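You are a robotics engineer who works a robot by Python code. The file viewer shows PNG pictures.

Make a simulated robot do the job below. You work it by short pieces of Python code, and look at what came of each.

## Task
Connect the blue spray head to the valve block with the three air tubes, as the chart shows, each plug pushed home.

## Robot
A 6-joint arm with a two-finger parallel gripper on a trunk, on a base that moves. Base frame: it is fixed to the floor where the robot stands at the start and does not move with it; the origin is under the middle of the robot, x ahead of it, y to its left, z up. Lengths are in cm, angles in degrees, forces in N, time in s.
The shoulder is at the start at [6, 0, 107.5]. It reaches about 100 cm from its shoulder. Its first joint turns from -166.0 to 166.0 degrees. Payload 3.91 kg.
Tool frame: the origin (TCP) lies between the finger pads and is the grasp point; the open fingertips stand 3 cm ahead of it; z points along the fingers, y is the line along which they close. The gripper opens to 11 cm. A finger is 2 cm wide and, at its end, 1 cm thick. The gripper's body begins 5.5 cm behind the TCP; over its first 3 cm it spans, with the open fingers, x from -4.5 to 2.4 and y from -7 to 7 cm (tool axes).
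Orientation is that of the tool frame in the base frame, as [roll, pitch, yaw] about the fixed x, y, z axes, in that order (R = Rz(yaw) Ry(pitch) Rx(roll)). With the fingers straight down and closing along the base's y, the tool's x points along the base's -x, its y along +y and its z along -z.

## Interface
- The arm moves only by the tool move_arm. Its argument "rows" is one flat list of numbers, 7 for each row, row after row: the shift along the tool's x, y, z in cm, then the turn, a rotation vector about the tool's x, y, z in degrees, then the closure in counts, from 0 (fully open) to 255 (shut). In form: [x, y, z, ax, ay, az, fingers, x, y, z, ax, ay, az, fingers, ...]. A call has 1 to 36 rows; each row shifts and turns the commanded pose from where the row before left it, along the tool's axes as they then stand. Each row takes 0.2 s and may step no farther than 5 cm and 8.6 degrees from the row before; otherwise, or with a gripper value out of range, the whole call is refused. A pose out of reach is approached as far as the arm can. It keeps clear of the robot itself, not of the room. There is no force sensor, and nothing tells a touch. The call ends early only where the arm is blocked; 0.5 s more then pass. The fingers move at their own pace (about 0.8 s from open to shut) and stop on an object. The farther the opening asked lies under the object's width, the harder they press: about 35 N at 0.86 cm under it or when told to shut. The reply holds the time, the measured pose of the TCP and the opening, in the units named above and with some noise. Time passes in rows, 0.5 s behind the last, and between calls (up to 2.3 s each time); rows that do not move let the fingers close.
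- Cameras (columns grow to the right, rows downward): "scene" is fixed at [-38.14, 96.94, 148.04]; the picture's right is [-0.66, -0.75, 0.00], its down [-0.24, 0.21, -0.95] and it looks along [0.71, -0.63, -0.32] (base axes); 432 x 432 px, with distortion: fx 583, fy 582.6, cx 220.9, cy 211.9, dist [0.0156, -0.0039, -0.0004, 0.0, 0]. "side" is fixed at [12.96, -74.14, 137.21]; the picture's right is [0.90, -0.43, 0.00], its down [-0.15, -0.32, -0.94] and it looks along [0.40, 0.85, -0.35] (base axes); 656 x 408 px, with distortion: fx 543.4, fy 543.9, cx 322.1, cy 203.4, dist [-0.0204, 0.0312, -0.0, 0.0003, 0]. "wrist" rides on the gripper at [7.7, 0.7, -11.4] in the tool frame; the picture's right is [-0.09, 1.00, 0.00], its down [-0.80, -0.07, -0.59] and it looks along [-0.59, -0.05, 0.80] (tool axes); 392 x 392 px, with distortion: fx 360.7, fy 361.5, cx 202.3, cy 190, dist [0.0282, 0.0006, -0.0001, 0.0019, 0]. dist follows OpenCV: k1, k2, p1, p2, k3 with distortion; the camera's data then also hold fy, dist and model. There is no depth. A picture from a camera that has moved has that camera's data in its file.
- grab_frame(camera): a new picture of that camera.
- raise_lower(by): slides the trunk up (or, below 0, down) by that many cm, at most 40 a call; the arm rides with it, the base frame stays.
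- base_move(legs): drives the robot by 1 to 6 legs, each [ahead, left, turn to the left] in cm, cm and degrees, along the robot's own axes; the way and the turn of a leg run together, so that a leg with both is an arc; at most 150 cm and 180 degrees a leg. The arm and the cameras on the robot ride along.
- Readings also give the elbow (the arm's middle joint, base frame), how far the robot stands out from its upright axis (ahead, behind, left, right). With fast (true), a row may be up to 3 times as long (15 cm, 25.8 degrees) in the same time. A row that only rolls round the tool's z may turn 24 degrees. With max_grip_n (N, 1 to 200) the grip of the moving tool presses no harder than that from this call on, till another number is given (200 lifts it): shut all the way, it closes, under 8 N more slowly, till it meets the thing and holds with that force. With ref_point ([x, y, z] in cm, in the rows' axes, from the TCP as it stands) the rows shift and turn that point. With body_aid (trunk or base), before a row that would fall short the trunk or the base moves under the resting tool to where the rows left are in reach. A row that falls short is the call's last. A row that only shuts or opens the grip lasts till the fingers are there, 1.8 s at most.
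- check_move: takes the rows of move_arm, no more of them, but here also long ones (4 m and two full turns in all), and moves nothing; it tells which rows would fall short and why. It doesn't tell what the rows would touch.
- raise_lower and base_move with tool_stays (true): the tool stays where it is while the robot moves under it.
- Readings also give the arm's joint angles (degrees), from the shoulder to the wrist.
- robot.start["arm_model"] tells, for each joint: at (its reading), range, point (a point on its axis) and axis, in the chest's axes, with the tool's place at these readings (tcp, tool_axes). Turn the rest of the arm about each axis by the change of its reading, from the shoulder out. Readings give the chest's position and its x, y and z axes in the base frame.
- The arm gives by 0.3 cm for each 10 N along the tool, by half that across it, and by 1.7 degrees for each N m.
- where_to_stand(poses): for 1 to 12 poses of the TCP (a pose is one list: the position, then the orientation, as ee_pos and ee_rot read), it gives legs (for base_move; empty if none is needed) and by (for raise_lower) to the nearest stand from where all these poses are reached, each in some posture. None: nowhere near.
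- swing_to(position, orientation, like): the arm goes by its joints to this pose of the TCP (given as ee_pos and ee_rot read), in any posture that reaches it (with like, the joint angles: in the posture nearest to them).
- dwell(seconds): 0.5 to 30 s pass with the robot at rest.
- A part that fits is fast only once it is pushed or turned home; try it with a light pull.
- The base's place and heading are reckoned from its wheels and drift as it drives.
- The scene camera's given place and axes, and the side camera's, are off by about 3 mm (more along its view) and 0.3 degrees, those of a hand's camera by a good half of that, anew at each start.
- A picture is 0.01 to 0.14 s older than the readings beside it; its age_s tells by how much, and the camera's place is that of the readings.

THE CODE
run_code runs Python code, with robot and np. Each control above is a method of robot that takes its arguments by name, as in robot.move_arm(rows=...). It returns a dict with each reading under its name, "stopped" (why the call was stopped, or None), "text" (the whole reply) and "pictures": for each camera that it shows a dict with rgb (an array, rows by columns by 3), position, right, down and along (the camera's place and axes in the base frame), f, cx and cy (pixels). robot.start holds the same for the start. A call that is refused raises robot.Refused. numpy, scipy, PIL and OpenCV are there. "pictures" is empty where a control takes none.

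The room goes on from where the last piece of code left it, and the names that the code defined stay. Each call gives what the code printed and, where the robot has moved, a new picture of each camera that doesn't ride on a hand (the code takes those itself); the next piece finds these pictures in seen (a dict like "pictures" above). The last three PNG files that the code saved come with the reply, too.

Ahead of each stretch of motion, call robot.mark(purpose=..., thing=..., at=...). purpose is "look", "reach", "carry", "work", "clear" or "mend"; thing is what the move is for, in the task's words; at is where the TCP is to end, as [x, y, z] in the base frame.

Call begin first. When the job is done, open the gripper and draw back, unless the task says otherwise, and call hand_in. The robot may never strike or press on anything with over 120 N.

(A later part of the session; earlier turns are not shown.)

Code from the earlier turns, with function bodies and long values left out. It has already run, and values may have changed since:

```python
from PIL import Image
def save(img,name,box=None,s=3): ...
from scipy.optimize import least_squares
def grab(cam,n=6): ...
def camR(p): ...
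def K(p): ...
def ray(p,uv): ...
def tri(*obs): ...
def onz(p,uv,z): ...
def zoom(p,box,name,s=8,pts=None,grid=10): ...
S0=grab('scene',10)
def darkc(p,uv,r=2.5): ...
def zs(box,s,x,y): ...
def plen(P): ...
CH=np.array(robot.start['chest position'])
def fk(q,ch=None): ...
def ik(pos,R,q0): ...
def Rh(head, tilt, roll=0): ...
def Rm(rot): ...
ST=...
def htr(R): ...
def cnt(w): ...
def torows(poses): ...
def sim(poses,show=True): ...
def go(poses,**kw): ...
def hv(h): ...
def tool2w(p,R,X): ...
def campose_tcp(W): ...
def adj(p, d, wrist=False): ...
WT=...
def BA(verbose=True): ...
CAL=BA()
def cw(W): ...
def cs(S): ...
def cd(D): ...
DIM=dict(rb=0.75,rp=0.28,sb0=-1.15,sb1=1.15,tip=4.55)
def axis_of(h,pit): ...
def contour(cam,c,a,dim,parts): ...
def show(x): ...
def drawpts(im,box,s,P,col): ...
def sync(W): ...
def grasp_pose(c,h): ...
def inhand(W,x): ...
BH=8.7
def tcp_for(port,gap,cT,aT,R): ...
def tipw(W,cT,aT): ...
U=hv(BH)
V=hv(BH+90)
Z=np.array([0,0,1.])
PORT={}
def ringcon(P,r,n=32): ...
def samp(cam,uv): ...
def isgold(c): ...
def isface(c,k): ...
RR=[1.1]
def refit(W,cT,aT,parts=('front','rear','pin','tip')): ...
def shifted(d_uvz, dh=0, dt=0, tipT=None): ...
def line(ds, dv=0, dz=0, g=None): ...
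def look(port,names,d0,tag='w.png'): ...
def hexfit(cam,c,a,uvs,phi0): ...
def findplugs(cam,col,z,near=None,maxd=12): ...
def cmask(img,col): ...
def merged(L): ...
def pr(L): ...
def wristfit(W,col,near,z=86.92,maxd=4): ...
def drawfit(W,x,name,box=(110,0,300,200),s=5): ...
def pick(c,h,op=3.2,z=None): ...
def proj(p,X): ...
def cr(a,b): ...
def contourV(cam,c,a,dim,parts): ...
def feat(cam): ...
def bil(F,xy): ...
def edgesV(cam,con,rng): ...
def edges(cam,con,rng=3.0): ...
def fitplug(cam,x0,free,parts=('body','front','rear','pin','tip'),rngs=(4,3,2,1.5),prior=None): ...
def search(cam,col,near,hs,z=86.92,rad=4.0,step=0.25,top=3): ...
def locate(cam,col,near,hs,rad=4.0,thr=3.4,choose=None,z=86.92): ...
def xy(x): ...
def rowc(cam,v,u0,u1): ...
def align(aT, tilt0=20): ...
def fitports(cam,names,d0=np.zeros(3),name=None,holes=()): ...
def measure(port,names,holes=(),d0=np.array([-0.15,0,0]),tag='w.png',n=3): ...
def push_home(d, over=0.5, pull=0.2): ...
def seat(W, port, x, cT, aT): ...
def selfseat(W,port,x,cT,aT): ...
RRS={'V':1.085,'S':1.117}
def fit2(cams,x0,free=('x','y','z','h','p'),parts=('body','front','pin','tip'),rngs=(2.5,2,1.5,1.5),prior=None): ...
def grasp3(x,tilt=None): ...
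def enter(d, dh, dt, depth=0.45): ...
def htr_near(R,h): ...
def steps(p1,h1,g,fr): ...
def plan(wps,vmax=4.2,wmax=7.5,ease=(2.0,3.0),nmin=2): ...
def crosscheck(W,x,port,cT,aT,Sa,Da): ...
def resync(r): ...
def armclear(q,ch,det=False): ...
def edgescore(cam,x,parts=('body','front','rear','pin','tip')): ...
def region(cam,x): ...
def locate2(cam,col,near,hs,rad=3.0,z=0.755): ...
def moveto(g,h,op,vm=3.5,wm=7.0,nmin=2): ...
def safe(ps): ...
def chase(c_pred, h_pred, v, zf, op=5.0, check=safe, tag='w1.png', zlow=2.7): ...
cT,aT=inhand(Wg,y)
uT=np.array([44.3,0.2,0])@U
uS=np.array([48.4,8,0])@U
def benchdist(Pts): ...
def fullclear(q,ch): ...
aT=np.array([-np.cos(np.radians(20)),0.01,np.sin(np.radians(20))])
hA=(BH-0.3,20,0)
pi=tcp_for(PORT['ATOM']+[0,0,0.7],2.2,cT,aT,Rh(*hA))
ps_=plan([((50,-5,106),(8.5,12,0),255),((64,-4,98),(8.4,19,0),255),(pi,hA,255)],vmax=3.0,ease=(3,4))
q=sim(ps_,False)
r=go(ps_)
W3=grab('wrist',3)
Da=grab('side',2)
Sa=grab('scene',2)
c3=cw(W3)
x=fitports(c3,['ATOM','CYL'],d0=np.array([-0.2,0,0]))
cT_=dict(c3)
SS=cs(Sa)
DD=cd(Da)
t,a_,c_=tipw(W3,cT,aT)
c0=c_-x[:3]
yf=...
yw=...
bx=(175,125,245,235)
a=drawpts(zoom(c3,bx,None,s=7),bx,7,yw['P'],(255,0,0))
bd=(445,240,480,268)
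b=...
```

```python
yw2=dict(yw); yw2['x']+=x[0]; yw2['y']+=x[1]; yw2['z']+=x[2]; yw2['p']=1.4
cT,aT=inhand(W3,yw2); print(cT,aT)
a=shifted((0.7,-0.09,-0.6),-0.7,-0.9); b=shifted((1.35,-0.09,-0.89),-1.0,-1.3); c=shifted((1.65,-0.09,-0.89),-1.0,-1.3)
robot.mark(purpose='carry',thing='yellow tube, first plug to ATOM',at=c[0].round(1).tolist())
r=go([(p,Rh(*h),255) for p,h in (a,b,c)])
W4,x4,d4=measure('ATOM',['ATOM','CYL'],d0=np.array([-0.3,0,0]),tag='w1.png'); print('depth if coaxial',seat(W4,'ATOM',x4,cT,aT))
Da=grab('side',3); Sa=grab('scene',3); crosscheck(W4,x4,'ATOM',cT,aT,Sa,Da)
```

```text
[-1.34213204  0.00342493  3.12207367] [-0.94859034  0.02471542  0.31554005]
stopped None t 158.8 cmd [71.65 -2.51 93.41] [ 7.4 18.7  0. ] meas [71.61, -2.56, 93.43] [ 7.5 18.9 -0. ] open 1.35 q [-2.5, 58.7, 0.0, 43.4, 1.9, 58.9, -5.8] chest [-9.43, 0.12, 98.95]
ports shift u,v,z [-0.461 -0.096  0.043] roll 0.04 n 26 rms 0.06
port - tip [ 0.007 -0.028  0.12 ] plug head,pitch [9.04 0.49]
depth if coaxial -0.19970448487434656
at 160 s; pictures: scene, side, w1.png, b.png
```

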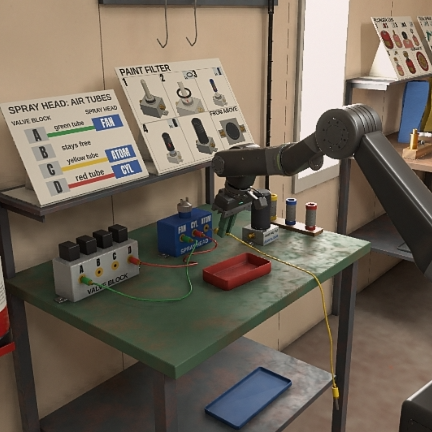

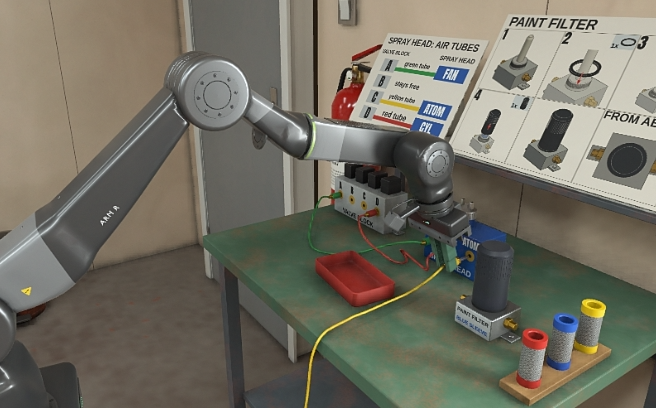

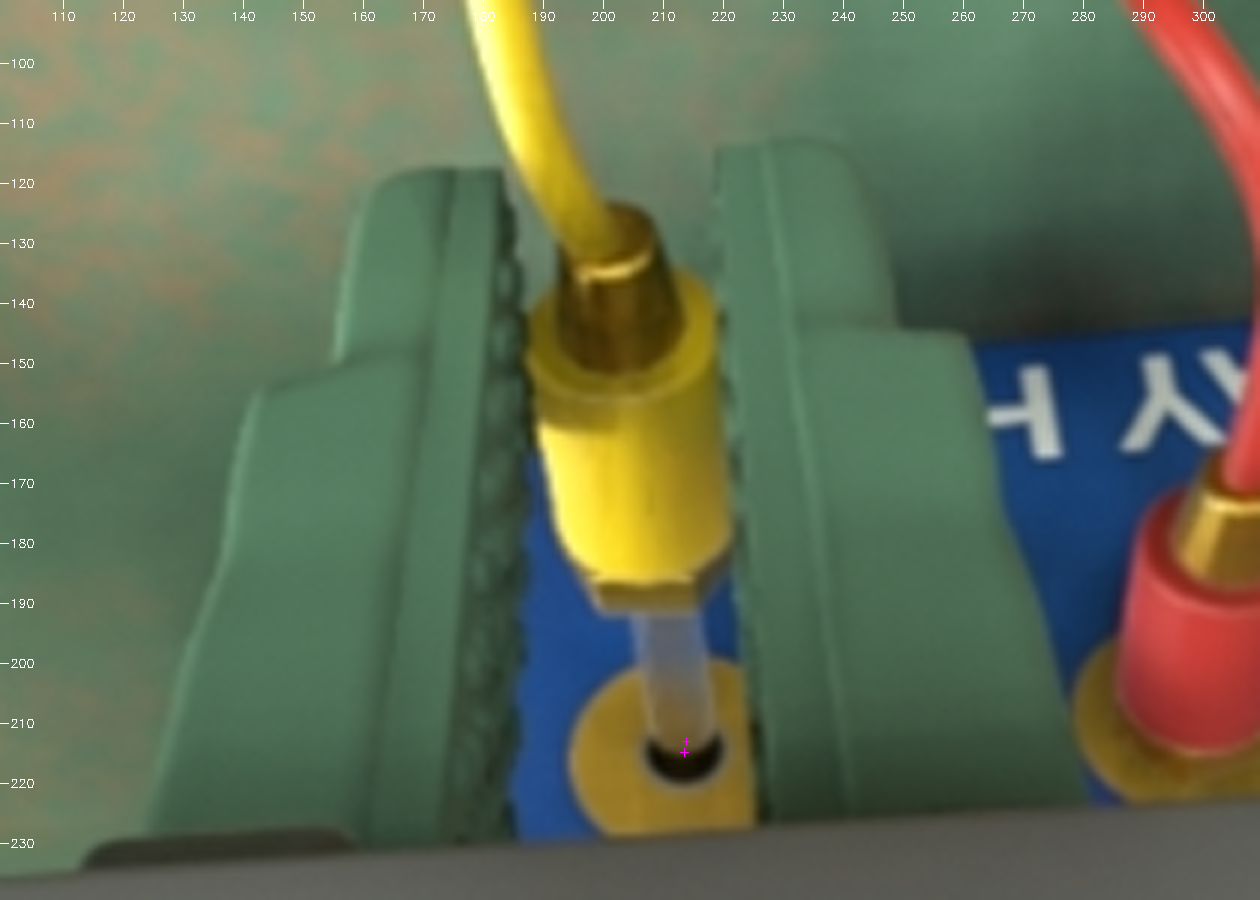

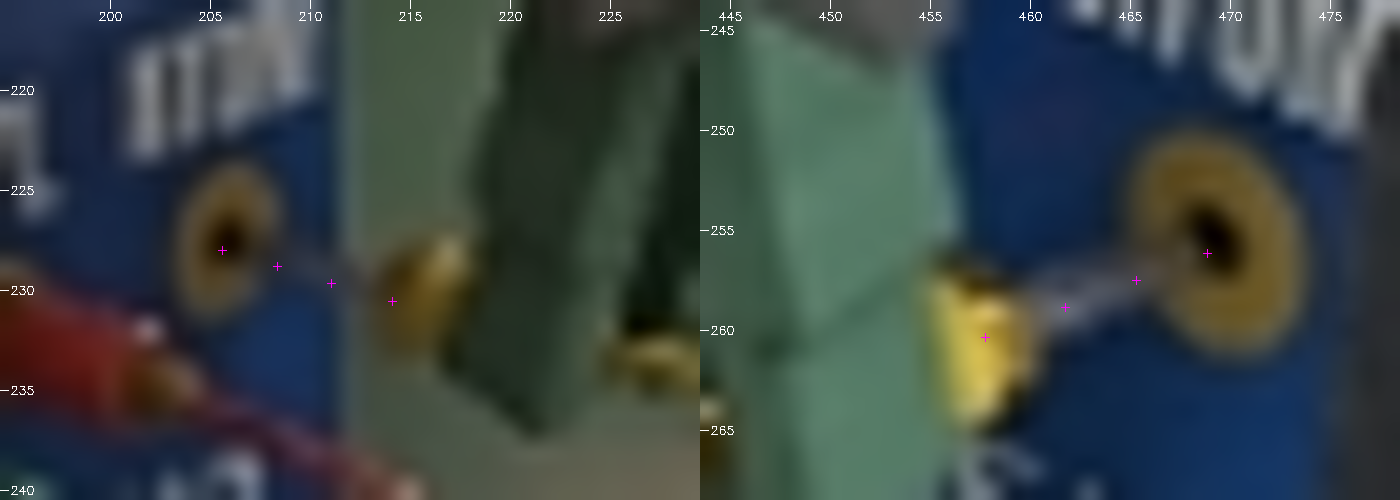

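```python
robot.mark(purpose='work',thing='push yellow plug home in ATOM, light pull',at=(ST['p']+3.2*U).round(1).tolist())
r=push_home([0.22,-0.02,0.02])
W5,x5,d5=measure('ATOM',['ATOM','CYL'],d0=x4[:3],tag='w2.png'); print('depth',seat(W5,'ATOM',x5,cT,aT))
y5=refit(W5,cT,aT,parts=('front','rear')); print(inhand(W5,y5)[0],cT)
im=np.clip(255*(W5['rgb']/255.)**0.7,0,255).astype(np.uint8); zoom(im,(175,160,240,210),'a.png',s=14,grid=5)
```

```text
stopped None t 161.5 cmd [74.62 -2.08 93.43] [ 7.4 18.7  0. ] meas [74.9, -1.92, 93.29] [ 7.5 18.9 -0. ] open 1.35 q [-2.7, 63.7, 0.0, 33.3, 1.7, 64.0, -5.4] chest [-9.4, -0.0, 98.98]
ports shift u,v,z [-0.516 -0.043  0.03 ] roll 0.15 n 47 rms 0.11
port - tip [-3.297 -0.027  0.107] plug head,pitch [9.08 0.5 ]
depth 3.11473938048277
{'rb': 0.755, 'rp': 0.3, 'sb0': -1.07, 'sb1': 1.07, 'tip': 4.75, 'x': 77.195, 'y': -1.729, 'z': 90.851, 'h': 9.416, 'p': 4.016, 'pl': 1.3, 'rms': 0.393, 'med': 0.119}
[-1.33286368  0.00827101  3.11889457] [-1.34213204  0.00342493  3.12207367]
at 162 s; pictures: scene, side, w2.png, a.png
```

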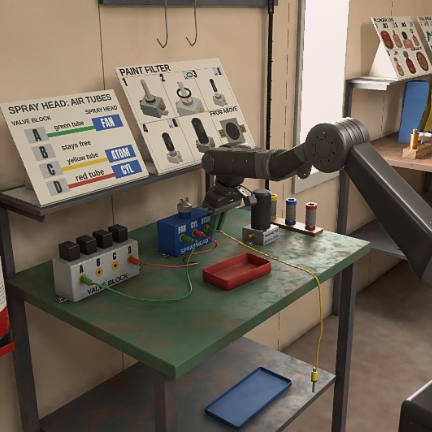

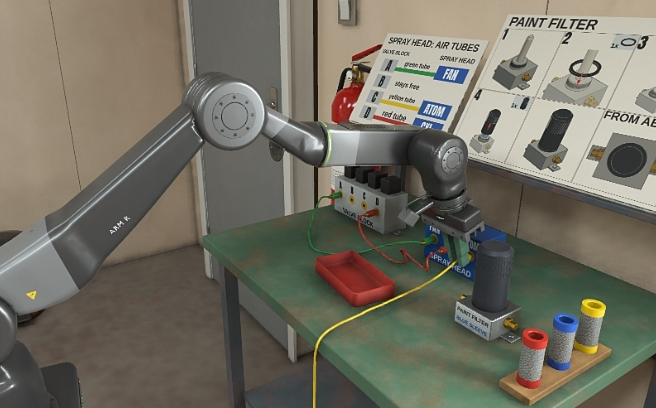

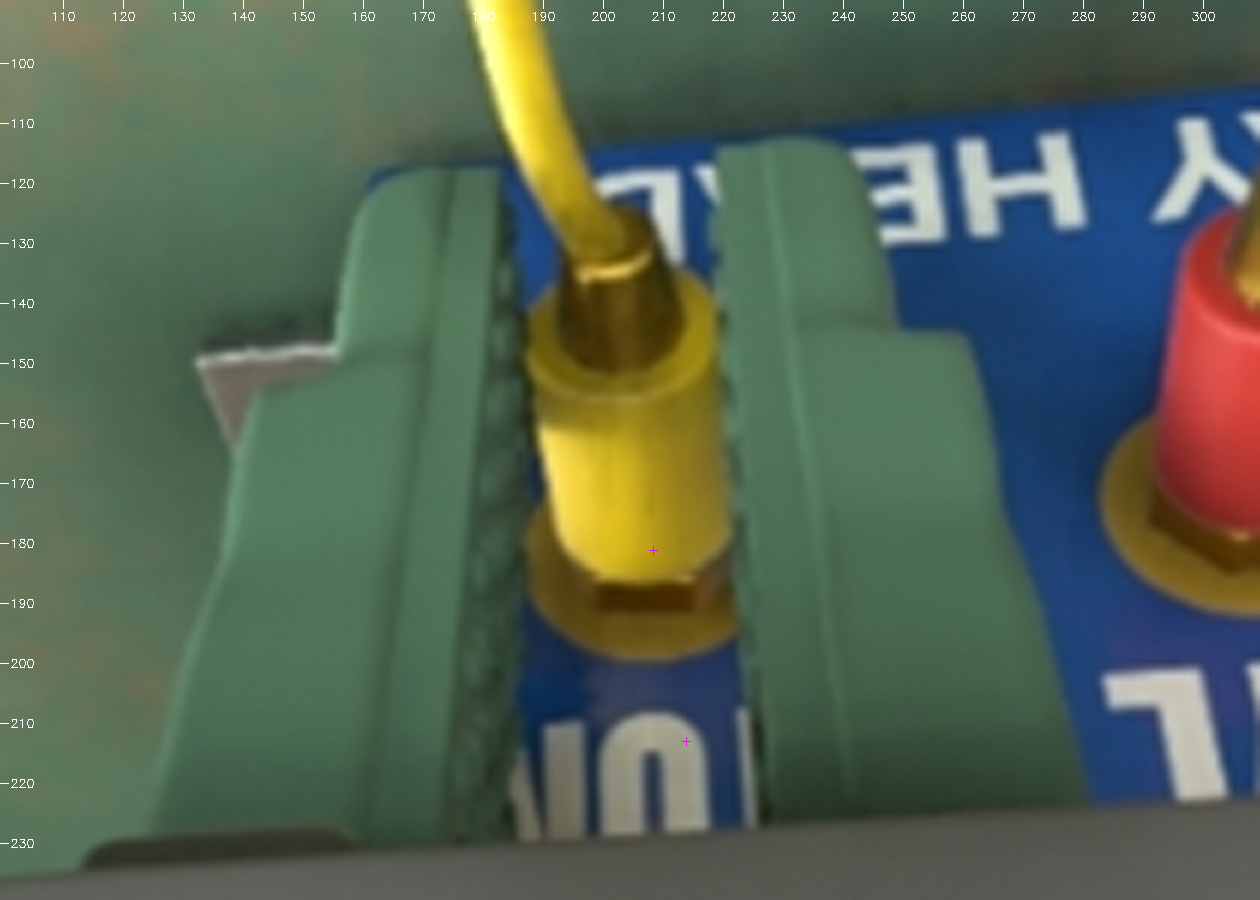

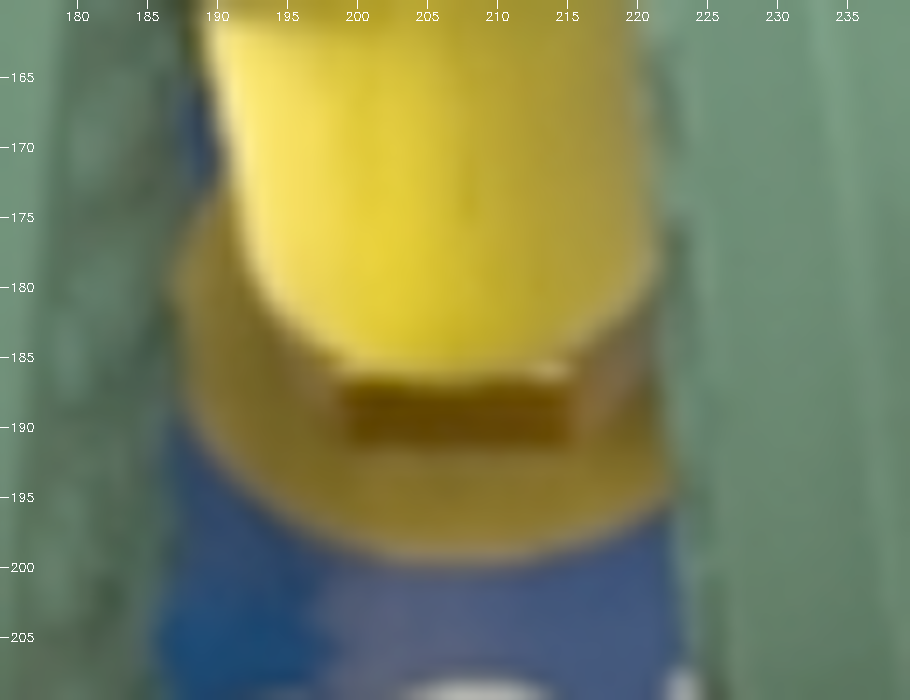

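```python
p0=ST['p'].copy(); Rr=ST['R']; o=cnt(3.0); h0=tuple(htr(Rr))
pre=np.array([38.5,1.0,58.5])
g_=ST['g']; ST['g']=o
ps_=plan([(p0-1.7*U+3.8*Z,(9,18,0),o),((55,2,103),(25,6,0),cnt(4)),((37,4,98),(60,-16,0),cnt(5)),((31,5,82),(95,-47,0),cnt(6)),((34,4,65),(117,-68,0),cnt(6)),(pre,(120,-70,0),cnt(6))],vmax=4.7,wmax=8.0)
ST['g']=g_; q=sim(ps_,False); print(len(ps_),np.abs(np.diff(q,axis=0)).max(0).round(0),[fullclear(x,ST['ch']) for x in q][3:])
full=[(p0,Rr,o)]+ps_; ck=robot.check_move(rows=torows(full))['text']; print(ck)
if 'every row' in ck and len(full)<=36 and min(min(fullclear(x,ST['ch'])) for x in q[3:])>3:
    robot.mark(purpose='reach',thing='yellow tube, second plug (hanging)',at=[42.8,-5.9,57.9])
    r=go(full)
    FS=[];FW=[]
    for i in range(5): FS.append(grab('scene',1)); FW.append(grab('wrist',1))
    Image.fromarray(np.hstack([zoom(f,(130,0,290,200),None,s=2,grid=20) for f in FW])).save('w1.png')
    Image.fromarray(np.hstack([zoom(f,(280,340,350,420),None,s=4,grid=10) for f in FS])).save('s1.png')
```

```text
25 [ 4.  9.  0.  7. 10.  5.  8.] [(23.3, 12.0), (24.5, 13.1), (25.2, 13.7), (25.1, 13.5), (24.3, 12.8), (23.3, 11.8), (22.1, 10.7), (20.8, 9.9), (19.3, 9.3), (17.3, 8.7), (14.9, 8.4), (12.3, 7.4), (10.0, 5.1), (8.3, 4.8), (7.5, 5.3), (8.0, 5.3), (8.9, 6.4), (10.9, 9.5), (10.6, 10.6), (9.2, 11.3), (8.3, 11.6), (8.0, 11.7)]
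every row is in reach
stopped None t 169.7 cmd [38.5  1.  58.5] [120. -70.   0.] meas [38.45, 0.95, 58.37] [119.93 -70.2    0.17] open 5.97 q [-27.1, 94.1, 0.0, 98.3, -97.1, 71.4, 13.0] chest [-9.56, 0.13, 99.01]
at 170 s; pictures: scene, side, w1.png, s1.png
```

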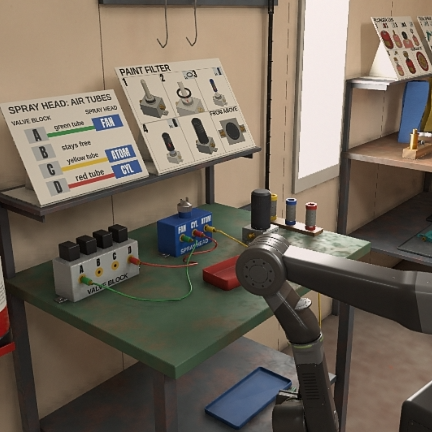

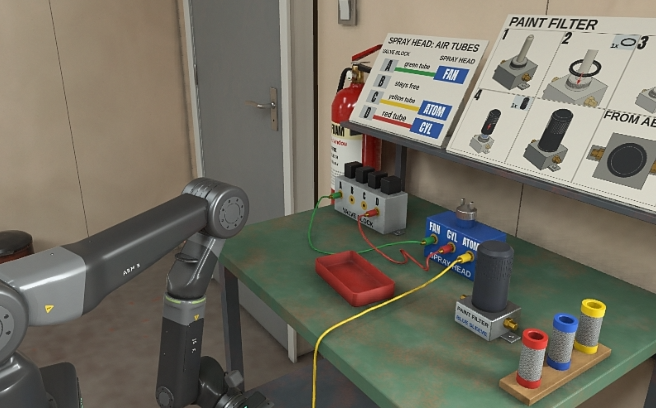

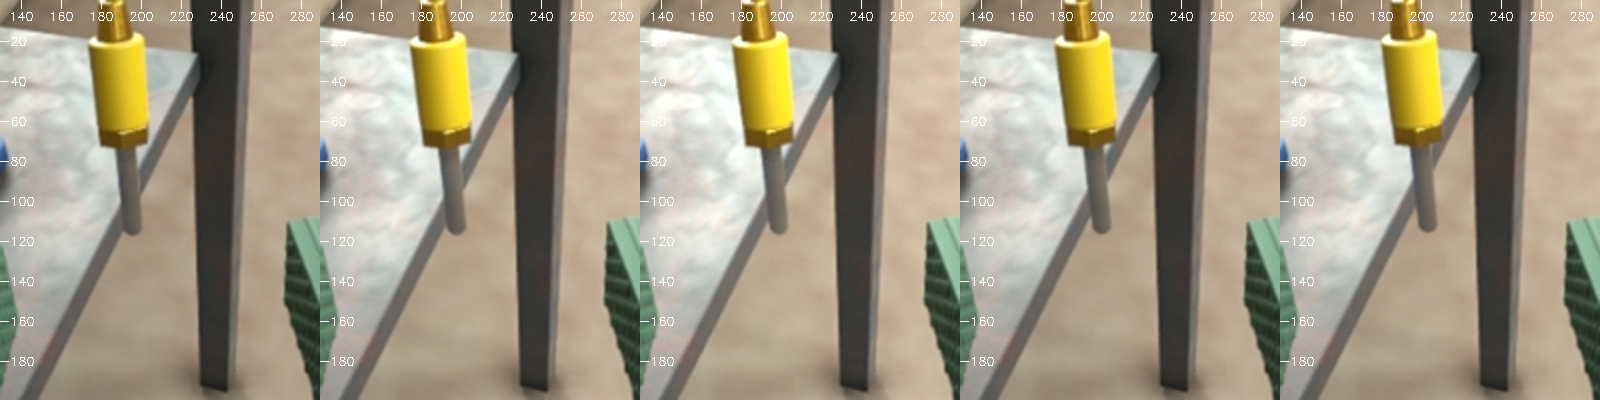

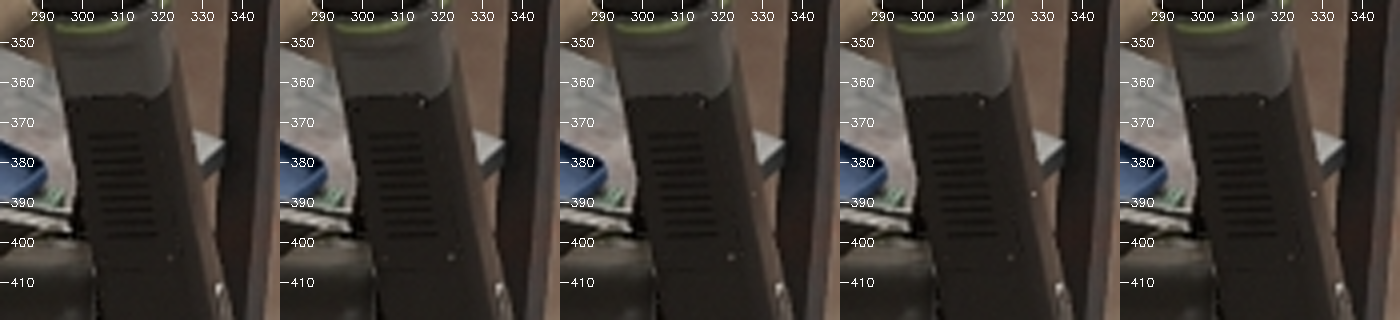

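```python
Rv=Rh(0,20)
def vcam(W):
    # wrist picture in a frame that rides on the tool, turned so that a well-held plug lies along +x
    t=adj(WT,CAL['wrist']); q=dict(W); q['position']=Rv@t['position']; q['right']=Rv@t['right']; q['down']=Rv@t['down']; q['along']=Rv@t['along']; return q
def vfit(W,c0,h=0,p=0,free=('x','y','z','h','p'),parts=('body','front','rear','pin','tip'),rngs=(8,5,3,2,1.5),prior=None):
    c=Rv@np.array(c0); x=fitplug(vcam(W),dict(x=c[0],y=c[1],z=c[2],h=h,p=p),list(free),parts=parts,rngs=rngs,prior=prior)
    x['cT']=Rv.T@np.array([x['x'],x['y'],x['z']]); x['aT']=Rv.T@axis_of(x['h'],x['p']); return x
def showv(x): print('cT',x['cT'].round(2),'yaw',round(x['h'],1),'pitch',round(x['p'],1),'rms',round(x['rms'],2),'med',round(x['med'],2))
t=adj(WT,CAL['wrist']); XS=[]
for W,u in zip(FW,(189,189.7,191.2,193,195.5)):
    o_,d_=ray(t,(u,38.5)); c0=o_+d_*(1.51*360.7/26.5/ (d_@t['along']))
    x=vfit(W,c0,rngs=(5,4,3,2,1.5,1.5)); showv(x); XS.append(x)
box=(160,0,230,125); Image.fromarray(np.hstack([drawpts(drawpts(zoom(W,box,None,s=7),box,7,x['P'],(0,0,255)),box,7,x['E'],(0,255,255)) for W,x in ((FW[0],XS[0]),(FW[4],XS[4]))])).save('w1.png')
pw,Rw=campose_tcp(FW[0])
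for x in XS: print((pw+Rw@x['cT']).round(2),(Rw@x['aT']).round(3))
```

```text
cT [ 2.04 -0.59 10.66] yaw -1.5 pitch -0.1 rms 0.63 med 0.4
cT [ 2.06 -0.53 10.6 ] yaw -0.9 pitch -5.0 rms 0.64 med 0.45
cT [ 2.03 -0.48 10.78] yaw -0.5 pitch 3.0 rms 0.61 med 0.36
cT [ 2.4  -0.35  9.77] yaw 0.1 pitch 15.1 rms 0.53 med 0.37
cT [ 1.98 -0.21 10.91] yaw 0.5 pitch 16.9 rms 0.38 med 0.14
[44.45 -8.1  56.64] [ 0.021  0.004 -1.   ]
[44.37 -8.09 56.68] [ 0.055 -0.076 -0.996]
[44.4  -8.25 56.59] [-0.02   0.042 -0.999]
[43.89 -7.6  57.28] [-0.133  0.217 -0.967]
[44.22 -8.47 56.5 ] [-0.153  0.24  -0.959]
at 170 s; pictures: w1.png
```

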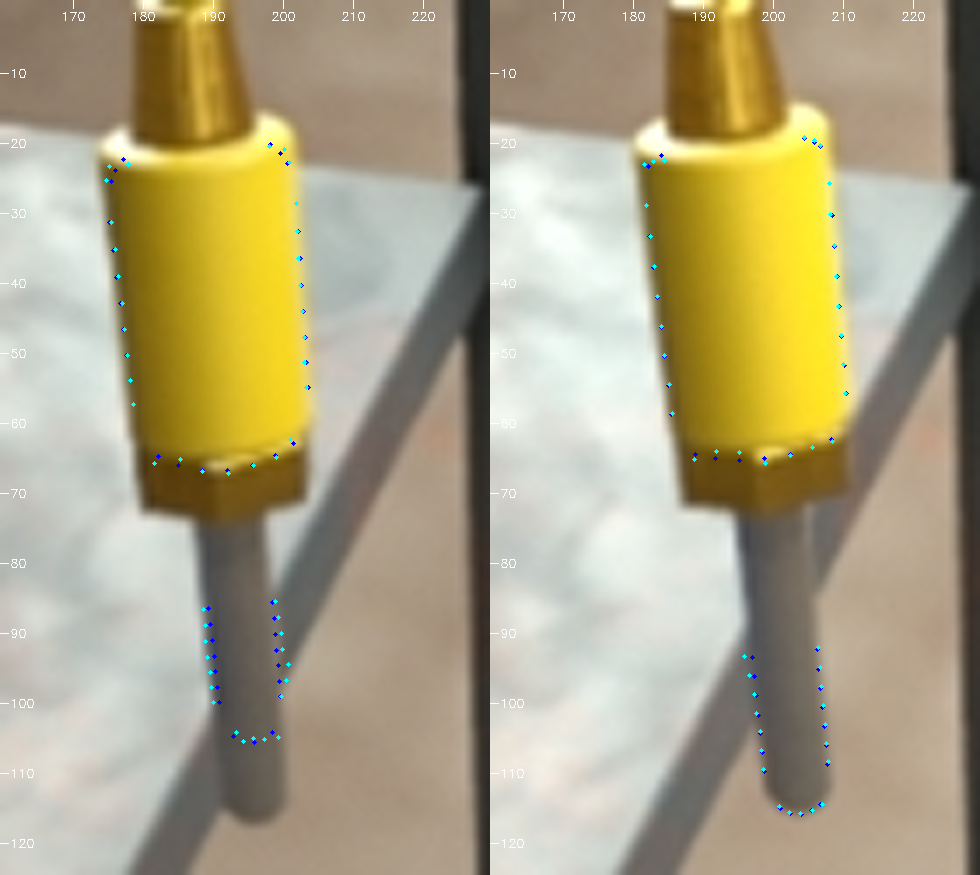

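```python
XS=[]
for W,u in zip(FW,(189,189.7,191.2,193,195.5)):
    o_,d_=ray(t,(u,39.5)); c0=o_+d_*(19.9/(d_@t['along']))
    x=vfit(W,c0,p=17,parts=('body','front','pin','tip'),rngs=(4,3,2,1.5)); showv(x); XS.append(x)
cW=np.mean([pw+Rw@x['cT'] for x in XS[2:]],0); pit=np.mean([x['p'] for x in XS]); print(cW,pit)
off=pw-ST['p']; print(off)
hg=(120,-70+pit,0); Rg=Rh(*hg); CT1=np.array([0.0,0,2.1])
g=cW-Rg@CT1-off; mid=g-3.3*Rg[:,2]
ps_=plan([(mid,hg,cnt(5))],vmax=2.5,wmax=6,ease=(1.5,2)); q=sim(ps_+[(g,Rg,0)],False); print([fullclear(x,ST['ch']) for x in q],q[-1].round(0))
robot.mark(purpose='reach',thing='yellow tube, second plug (hanging)',at=g.round(1).tolist())
r=go(ps_)
FW2=[grab('wrist',1) for i in range(6)]; pw2,Rw2=campose_tcp(FW2[0]); XS=[]
for W in FW2:
    vc=vcam(W); c0=Rv@(Rw2.T@(cW-pw2)); L=search(vc,'yellow',c0,[-5,0,5],z=c0[2],rad=1.5,step=0.15,top=1)
    x=vfit(W,Rv.T@L[0]['c'],parts=('body','front','pin','tip'),rngs=(7,5,3,2,1.5)); showv(x); XS.append(x)
box=(160,30,250,175); Image.fromarray(np.hstack([drawpts(zoom(W,box,None,s=5),box,5,x['P'],(0,0,255)) for W,x in list(zip(FW2,XS))[::2]])).save('w1.png')
```

```text
cT [ 1.9  -0.62 10.99] yaw -1.1 pitch 17.4 rms 0.39 med 0.1
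cT [ 1.9  -0.55 10.99] yaw -0.3 pitch 17.3 rms 0.46 med 0.12
cT [ 1.92 -0.49 10.97] yaw 0.1 pitch 17.3 rms 0.38 med 0.13
cT [ 1.94 -0.41 10.97] yaw 0.2 pitch 17.6 rms 0.38 med 0.13
cT [ 1.93 -0.22 11.05] yaw 0.5 pitch 17.2 rms 0.38 med 0.14
[44.39463068 -8.45294706 56.42283241] 17.369410072855928
[ 0.08933705 -0.09670182 -0.19137385]
[(7.7, 11.1), (6.7, 9.3), (5.7, 7.6), (5.0, 6.4), (4.7, 6.0), (4.2, 7.4)] [  -6.   87.    0.   99. -118.   55.    7.]
stopped None t 171.5 cmd [42.16 -4.64 59.89] [120.   -52.63   0.  ] meas [42.08, -4.73, 59.75] [120.1 -52.8   0. ] open 5.03 q [-9.6, 84.5, 0.0, 102.9, -115.5, 55.6, 8.6] chest [-9.55, 0.08, 99.01]
cT [-0.28  0.66  4.15] yaw 0.4 pitch -5.6 rms 0.3 med 0.1
cT [-0.29  0.65  4.18] yaw 0.4 pitch -5.6 rms 0.28 med 0.12
cT [-0.26  0.63  4.13] yaw 0.4 pitch -5.6 rms 0.3 med 0.11
cT [-0.26  0.62  4.12] yaw 0.4 pitch -5.6 rms 0.29 med 0.1
cT [-0.26  0.62  4.13] yaw 0.4 pitch -5.6 rms 0.3 med 0.13
cT [-0.25  0.59  4.1 ] yaw 0.3 pitch -5.6 rms 0.31 med 0.13
at 172 s; pictures: scene, side, w1.png
```

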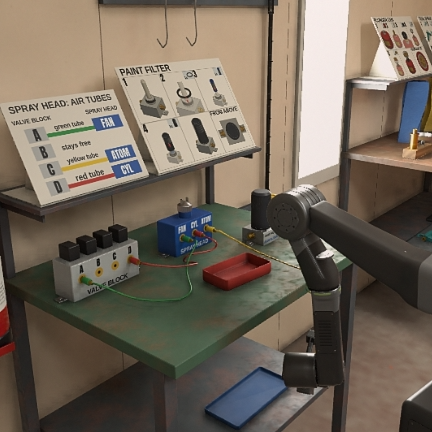

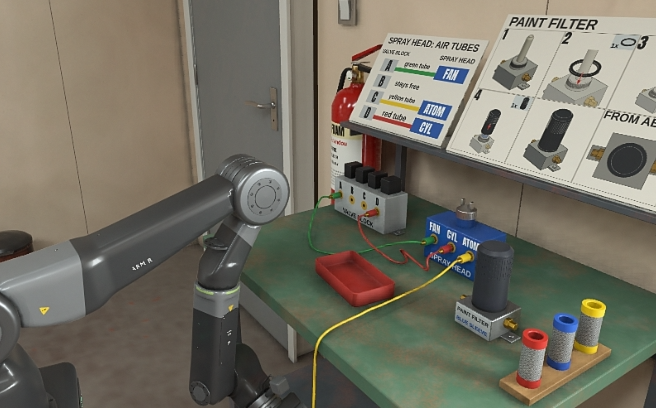

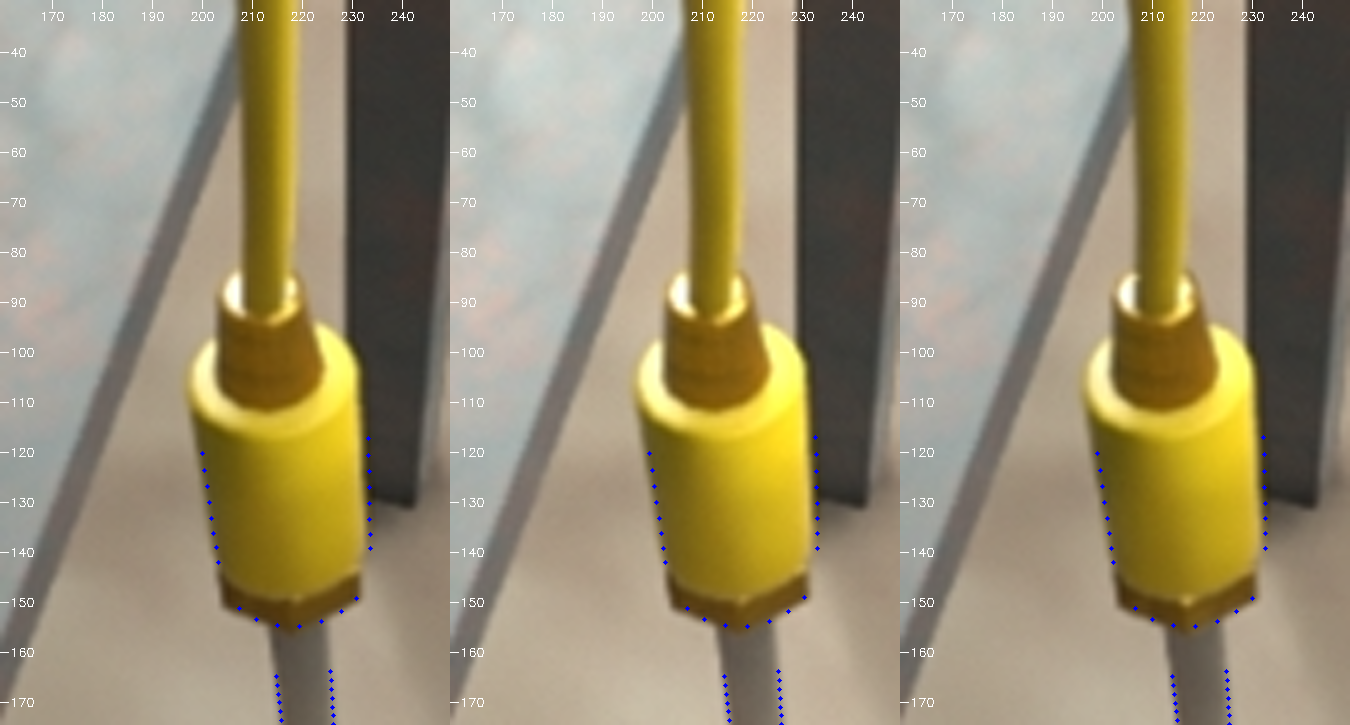

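```python
box=(170,60,260,200); a=zoom(FW2[2],box,None,s=7); b=zoom(FW[3],(150,0,240,140),None,s=7); Image.fromarray(np.hstack([b,a])).save('w1.png')
def posefit(cams,c0,a0,parts=('body','front','pin','tip'),rngs=(3,2,1.5)):
    e1=np.cross(a0,[0.3,0.9,0.1]); e1/=np.linalg.norm(e1); e2=np.cross(a0,e1); v=np.r_[c0,0,0]
    def ax(v): a=a0+np.radians(v[3])*e1+np.radians(v[4])*e2; return a/np.linalg.norm(a)
    for rng in rngs:
        EN=[edgesV(c,contourV(c,v[:3],ax(v),DIM,parts),rng) for c in cams]
        def f(v): return np.concatenate([((proj(c,contourV(c,v[:3],ax(v),DIM,parts)[0])-e[0])*e[1]).sum(1) for c,e in zip(cams,EN)])
        s=least_squares(f,v,loss='soft_l1',f_scale=0.4,max_nfev=20); v=s.x
    return v[:3],ax(v),np.sqrt(np.mean(s.fun**2))
cA,cB=cw(FW[3]),cw(FW2[2]); print(cA['position'].round(1),cB['position'].round(1))
vc=vcam(FW2[2]); tB=adj(WT,CAL['wrist'])
for dist in (17.5,18,18.5,19):
    o_,d_=ray(tB,(215,121.5)); c0=o_+d_*dist; c=Rv@c0
    x=fitplug(vc,dict(x=c[0],y=c[1],z=c[2],h=0.4,p=0),['x','y','h','p'],parts=('front','rear','pin','tip'),rngs=(3,2,1.5)); cT_=Rv.T@np.array([x['x'],x['y'],x['z']])
    print(dist,cT_.round(2),round(x['p'],1),round(x['rms'],2),'world',(pw2+Rw2@cT_).round(2),'in view1',proj(cA,pw2+Rw2@cT_).round(1),proj(cA,pw2+Rw2@(cT_+4.6*Rv.T@axis_of(x['h'],x['p']))).round(1))
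```

```text
[34.   7.6 69.3] [39.5 -1.3 72.7]
17.5 [0.   0.64 4.41] 0.2 0.47 world [43.46 -8.08 57.12] in view1 [[203.8  39.1]] [[210.1 114.1]]
18 [-0.26  0.7   4.88] 1.1 0.42 world [43.51 -8.29 56.62] in view1 [[205.4  44.6]] [[210.2 117.8]]
18.5 [-0.47  0.69  5.33] 2.5 0.51 world [43.64 -8.49 56.18] in view1 [[205.6  48.9]] [[210.5 120.8]]
19 [-0.7   0.69  5.78] 3.8 0.59 world [43.74 -8.68 55.73] in view1 [[206.1  53.3]] [[210.8 123.9]]
at 172 s; pictures: w1.png
```

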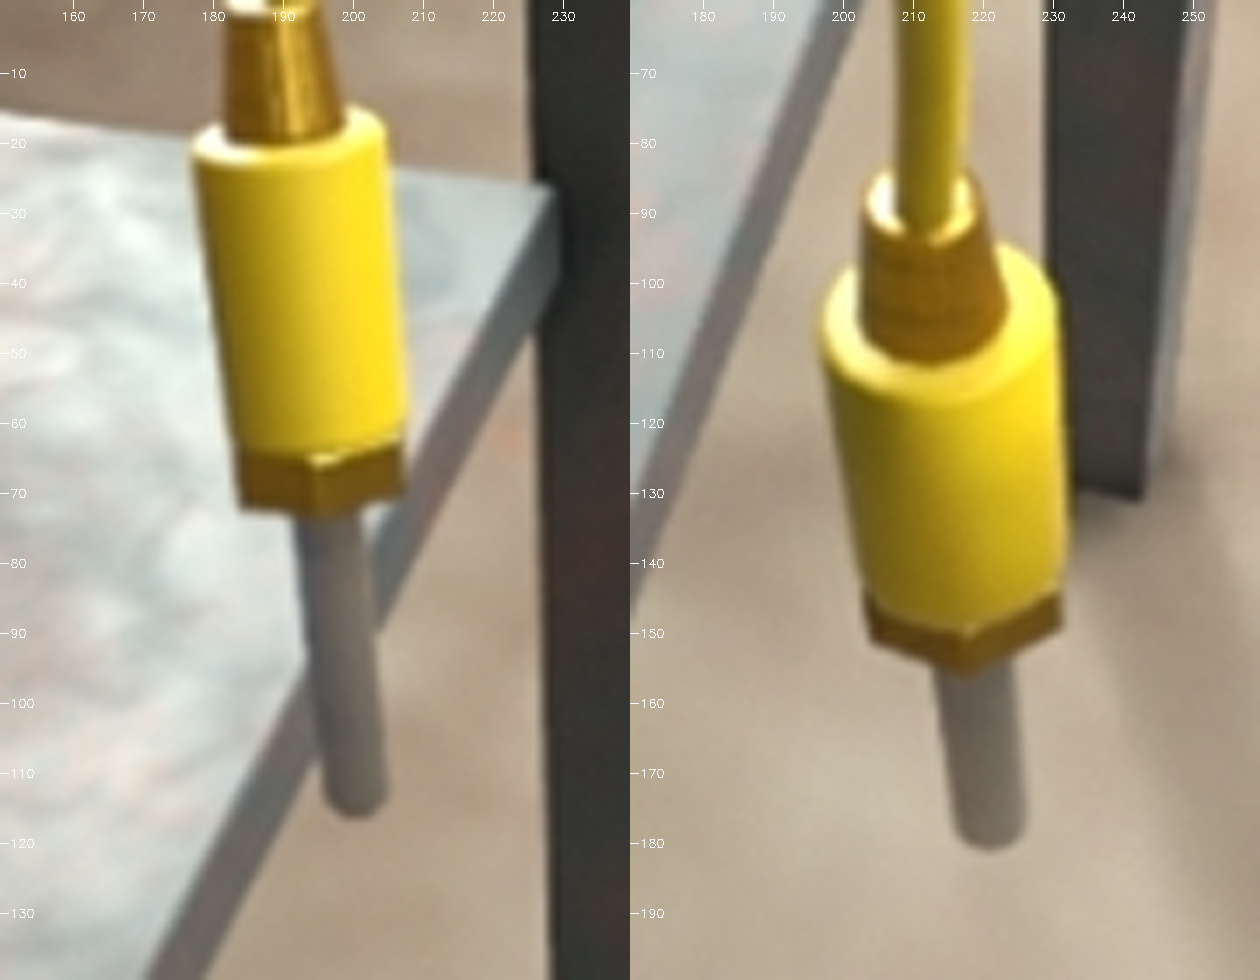

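```python
print(ST['p'],htr(ST['R']),ST['g'],ST['q'],ST['ch'])
W=grab('wrist',4); Sa=grab('scene',2); Da=grab('side',2)
x=vfit(W,(-0.08,0.65,4.55),h=0.4,p=0.5,free=('x','y','z'),parts=('body','front','rear','pin','tip')) if False else None
Image.fromarray(W['rgb']).resize((784,784),Image.LANCZOS).save('w.png')
Image.fromarray(Sa['rgb']).resize((864,864),Image.LANCZOS).save('s.png')
Image.fromarray(Da['rgb']).resize((1312,816),Image.LANCZOS).save('d.png')
```

```text
[42.15949892 -4.63961978 59.89174501] [ 1.20000000e+02 -5.26305899e+01  1.27222187e-14] 139.0909090909091 [  -9.6   84.5    0.   102.9 -115.5   55.6    8.6] [-9.550e+00  8.000e-02  9.901e+01]
at 172 s; pictures: w.png, s.png, d.png
```

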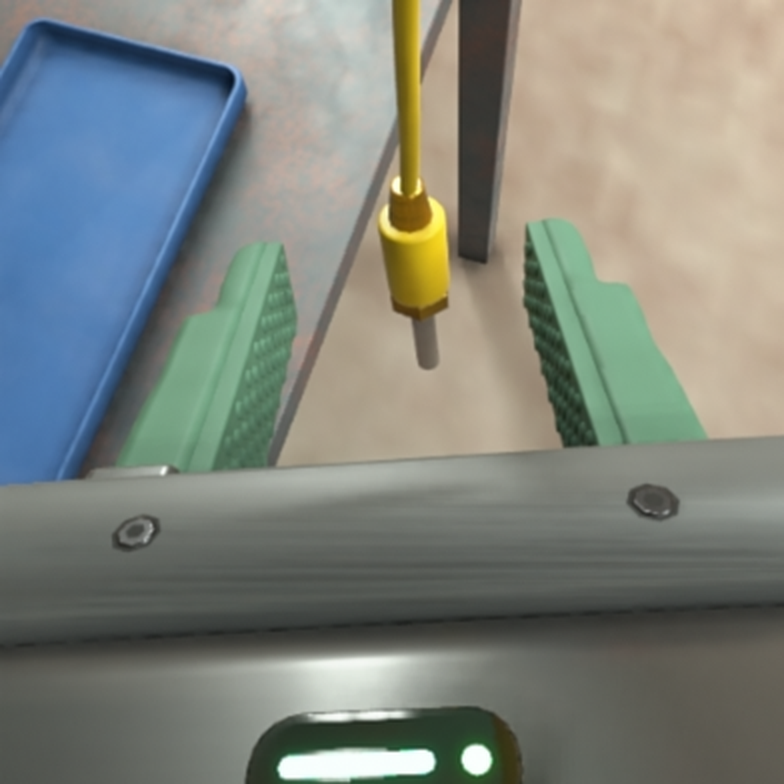

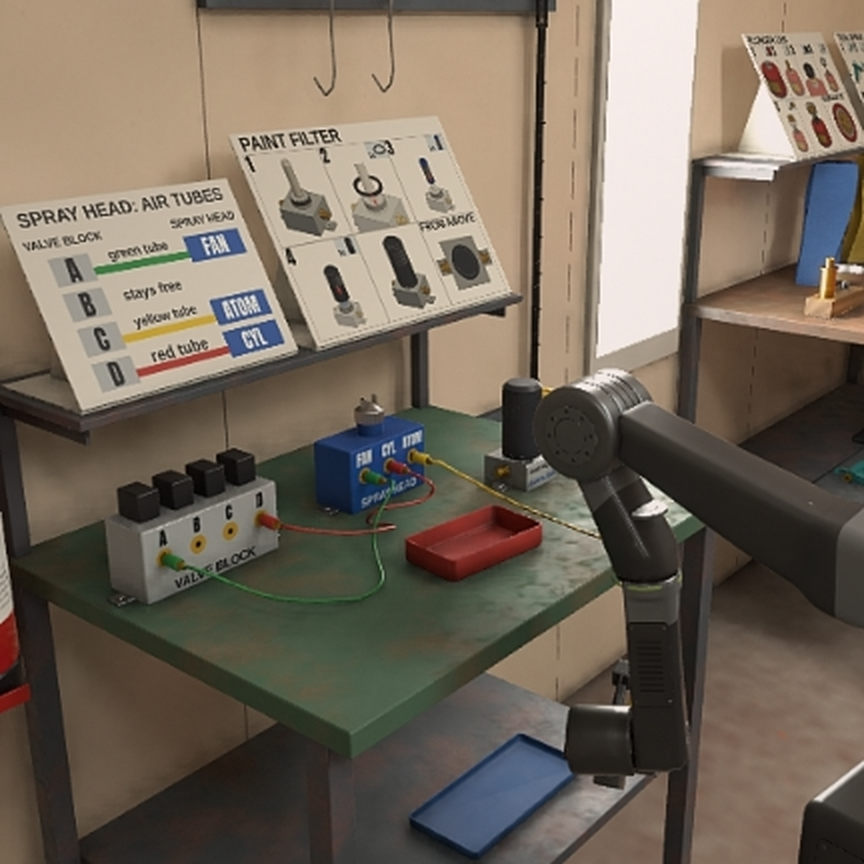

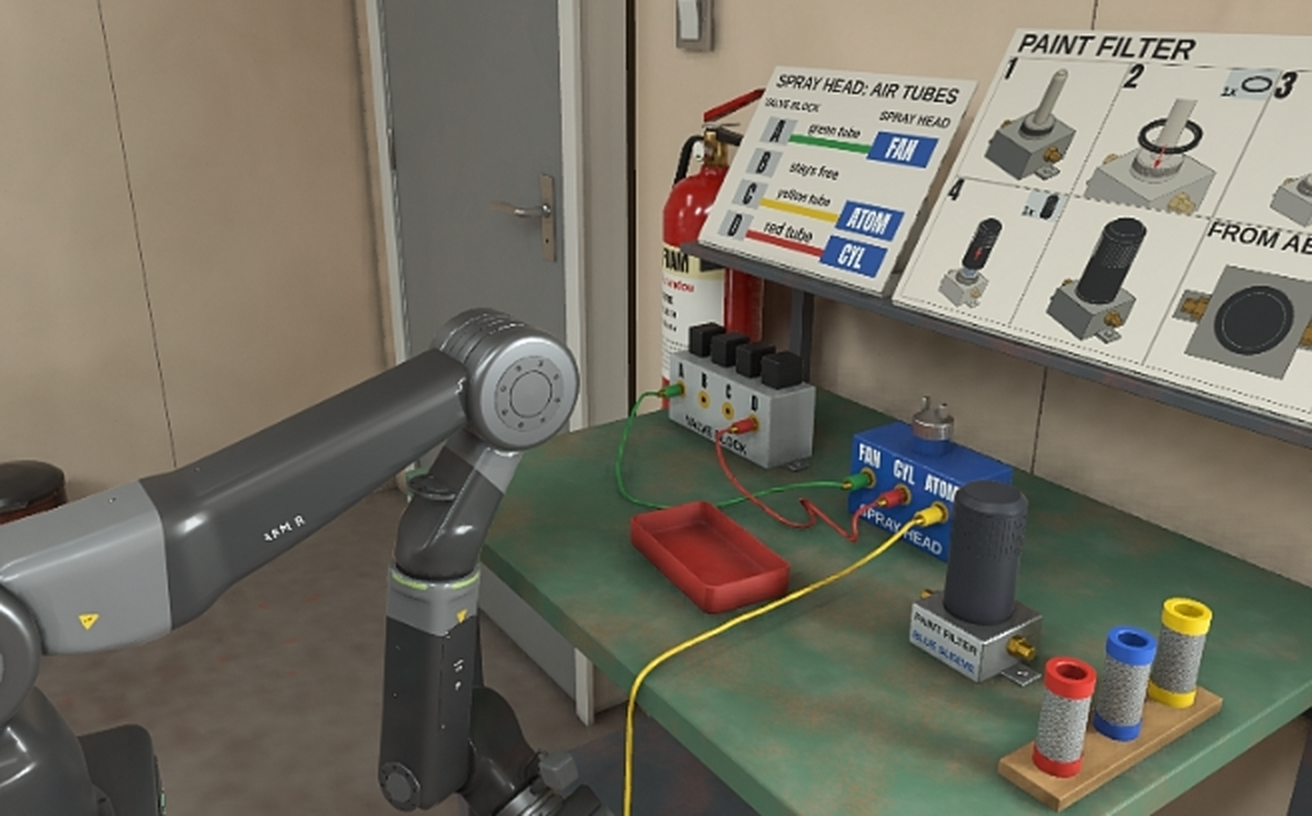

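```python
x=vfit(W,(-0.08,0.65,4.55),h=0.4,p=0.5,free=('x','y','z','h'),rngs=(3,2,1.5)); showv(x)
drawfit(W,x,'w.png',box=(150,60,260,200),s=6)
p1=ST['p']+ST['R']@np.array([-0.08,0.65,2.4])
ps=steps(p1,htr(ST['R']),cnt(3.5),[0.3,0.7,1.0])
qs=sim(ps,True)
print([fullclear(q,ST['ch']) for q in qs])
print(p1)
```

```text
cT [0.09 0.5  4.5 ] yaw 4.6 pitch 0.5 rms 0.83 med 0.69
[42.3 -5.2 59.4] [120. -53.   0.] 173 [  -9.   85.    0.  102. -116.   56.    9.] 0.0
[42.4 -6.  58.8] [120. -53.   0.] 173 [  -8.   86.    0.  102. -117.   56.    9.] 0.0
[42.5 -6.6 58.4] [120. -53.   0.] 173 [  -7.   87.    0.  101. -118.   56.    9.] 0.0
[(4.8, 6.3), (4.8, 6.9), (4.8, 7.3)]
[42.52599088 -6.57440248 58.37148202]
at 172 s; pictures: w.png
```

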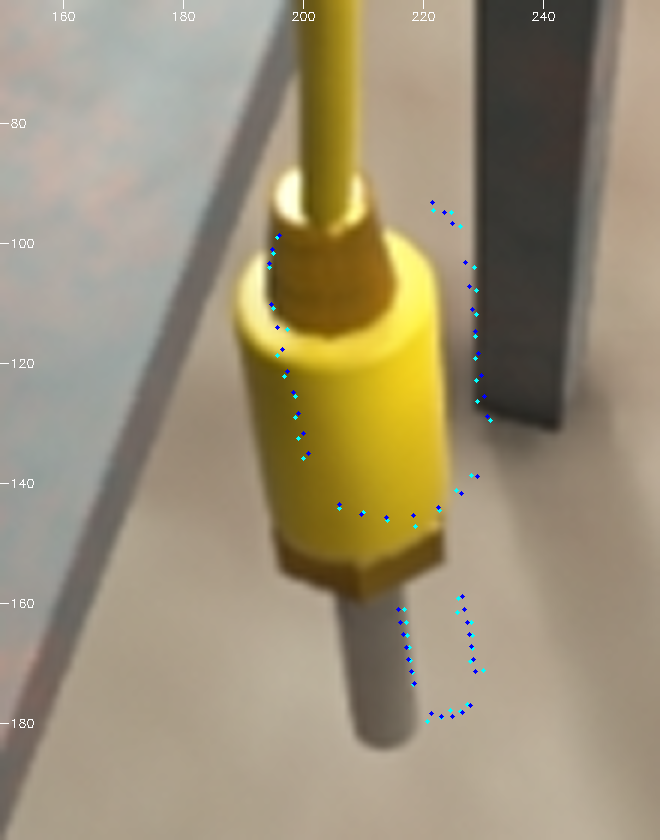

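```python
for i in range(3):
    W=grab('wrist',1)
    x=vfit(W,(-0.2,0.2,4.5),h=0.4,p=0.5,free=('x','y','z','h'),rngs=(6,4,3,2,1.5)); showv(x)
    print(np.linalg.norm(x['cT']-adj(WT,CAL['wrist'])['position']))
drawfit(W,x,'w.png',box=(150,60,260,200),s=6)
```

```text
cT [-1.02  0.17  5.19] yaw 0.7 pitch 0.5 rms 0.63 med 0.3
18.636060926050575
cT [-1.01  0.17  5.17] yaw 0.7 pitch 0.5 rms 0.63 med 0.27
18.615828696746842
cT [-1.04  0.17  5.23] yaw 0.7 pitch 0.5 rms 0.62 med 0.31
18.679164608206733
at 172 s; pictures: w.png
```

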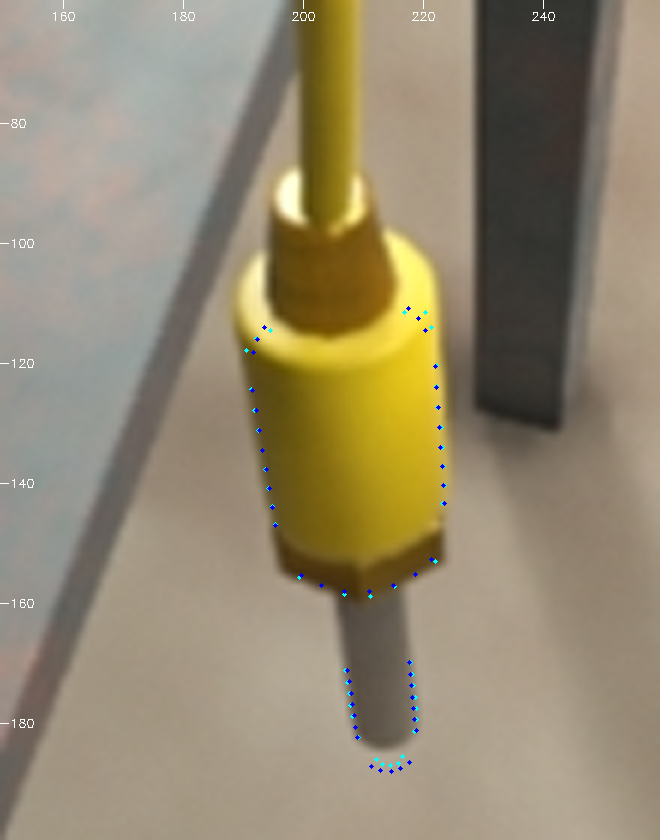

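```python
print(DIM)
o=adj(WT,CAL['wrist'])['position']
for c0 in [(-0.3,0.2,4.5),(-0.4,0.2,4.4),(-0.15,0.2,4.2),(-0.5,0.2,4.7)]:
    x=vfit(W,c0,h=0.7,p=0.5,free=('x','y','z','h','p'),rngs=(3,2,1.5,1.5)); showv(x); print(np.linalg.norm(x['cT']-o))
x=vfit(W,(-0.15,0.2,4.2),h=0.7,p=0.5,free=('x','y','z','h','p'),rngs=(3,2,1.5,1.5))
drawfit(W,x,'w.png',box=(150,60,260,200),s=6)
```

```text
{'rb': 0.755, 'rp': 0.3, 'sb0': -1.07, 'sb1': 1.07, 'tip': 4.75}
cT [-0.05  0.23  4.02] yaw 0.1 pitch -1.4 rms 0.49 med 0.16
17.14554562810831
cT [-0.45  0.23  4.19] yaw -0.0 pitch -4.8 rms 0.48 med 0.19
17.485907457233832
cT [-0.42  0.23  4.14] yaw -0.0 pitch -4.8 rms 0.52 med 0.19
17.423562358871912
cT [-0.45  0.23  4.18] yaw -0.0 pitch -4.8 rms 0.49 med 0.18
17.47330923422993
at 172 s; pictures: w.png
```

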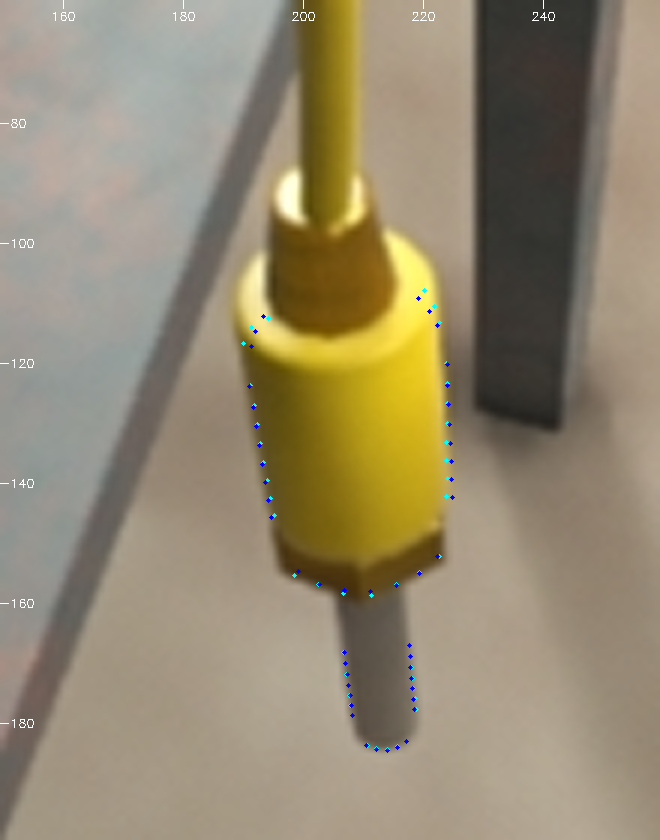

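```python
p1=ST['p']+ST['R']@np.array([-0.15,0.22,2.0])
robot.mark(purpose='reach',thing='free plug of the yellow tube',at=[float(v) for v in p1.round(1)])
r=go(steps(p1,htr(ST['R']),cnt(3.2),[0.3,0.7,1.0]))
W=grab('wrist',3)
for c0 in [(0,0,2.2),(0.1,0,2.0),(-0.1,0,2.4)]:
    x=vfit(W,c0,h=0.3,p=-0.5,free=('x','y','z','h','p'),rngs=(4,3,2,1.5)); showv(x); print(np.linalg.norm(x['cT']-o))
x=vfit(W,(0,0,2.2),h=0.3,p=-0.5,free=('x','y','z','h','p'),rngs=(4,3,2,1.5))
drawfit(W,x,'w.png',box=(130,70,280,230),s=6)
```

```text
stopped None t 173.0 cmd [42.72 -6.05 58.56] [120.   -52.63   0.  ] meas [42.62, -6.2, 58.6] [ 1.2002e+02 -5.2800e+01  6.0000e-02] open 3.15 q [-7.2, 86.2, 0.0, 101.1, -117.7, 55.9, 8.3] chest [-9.41, 0.12, 98.88]
cT [0.29 0.28 1.56] yaw -6.3 pitch -4.9 rms 0.83 med 0.6
14.815403233913239
cT [0.7  0.24 0.75] yaw -5.4 pitch -7.8 rms 0.86 med 0.67
13.90633930454403
cT [0.06 0.3  1.97] yaw -6.5 pitch -3.8 rms 0.81 med 0.52
15.284371446258355
at 173 s; pictures: scene, side, w.png
```

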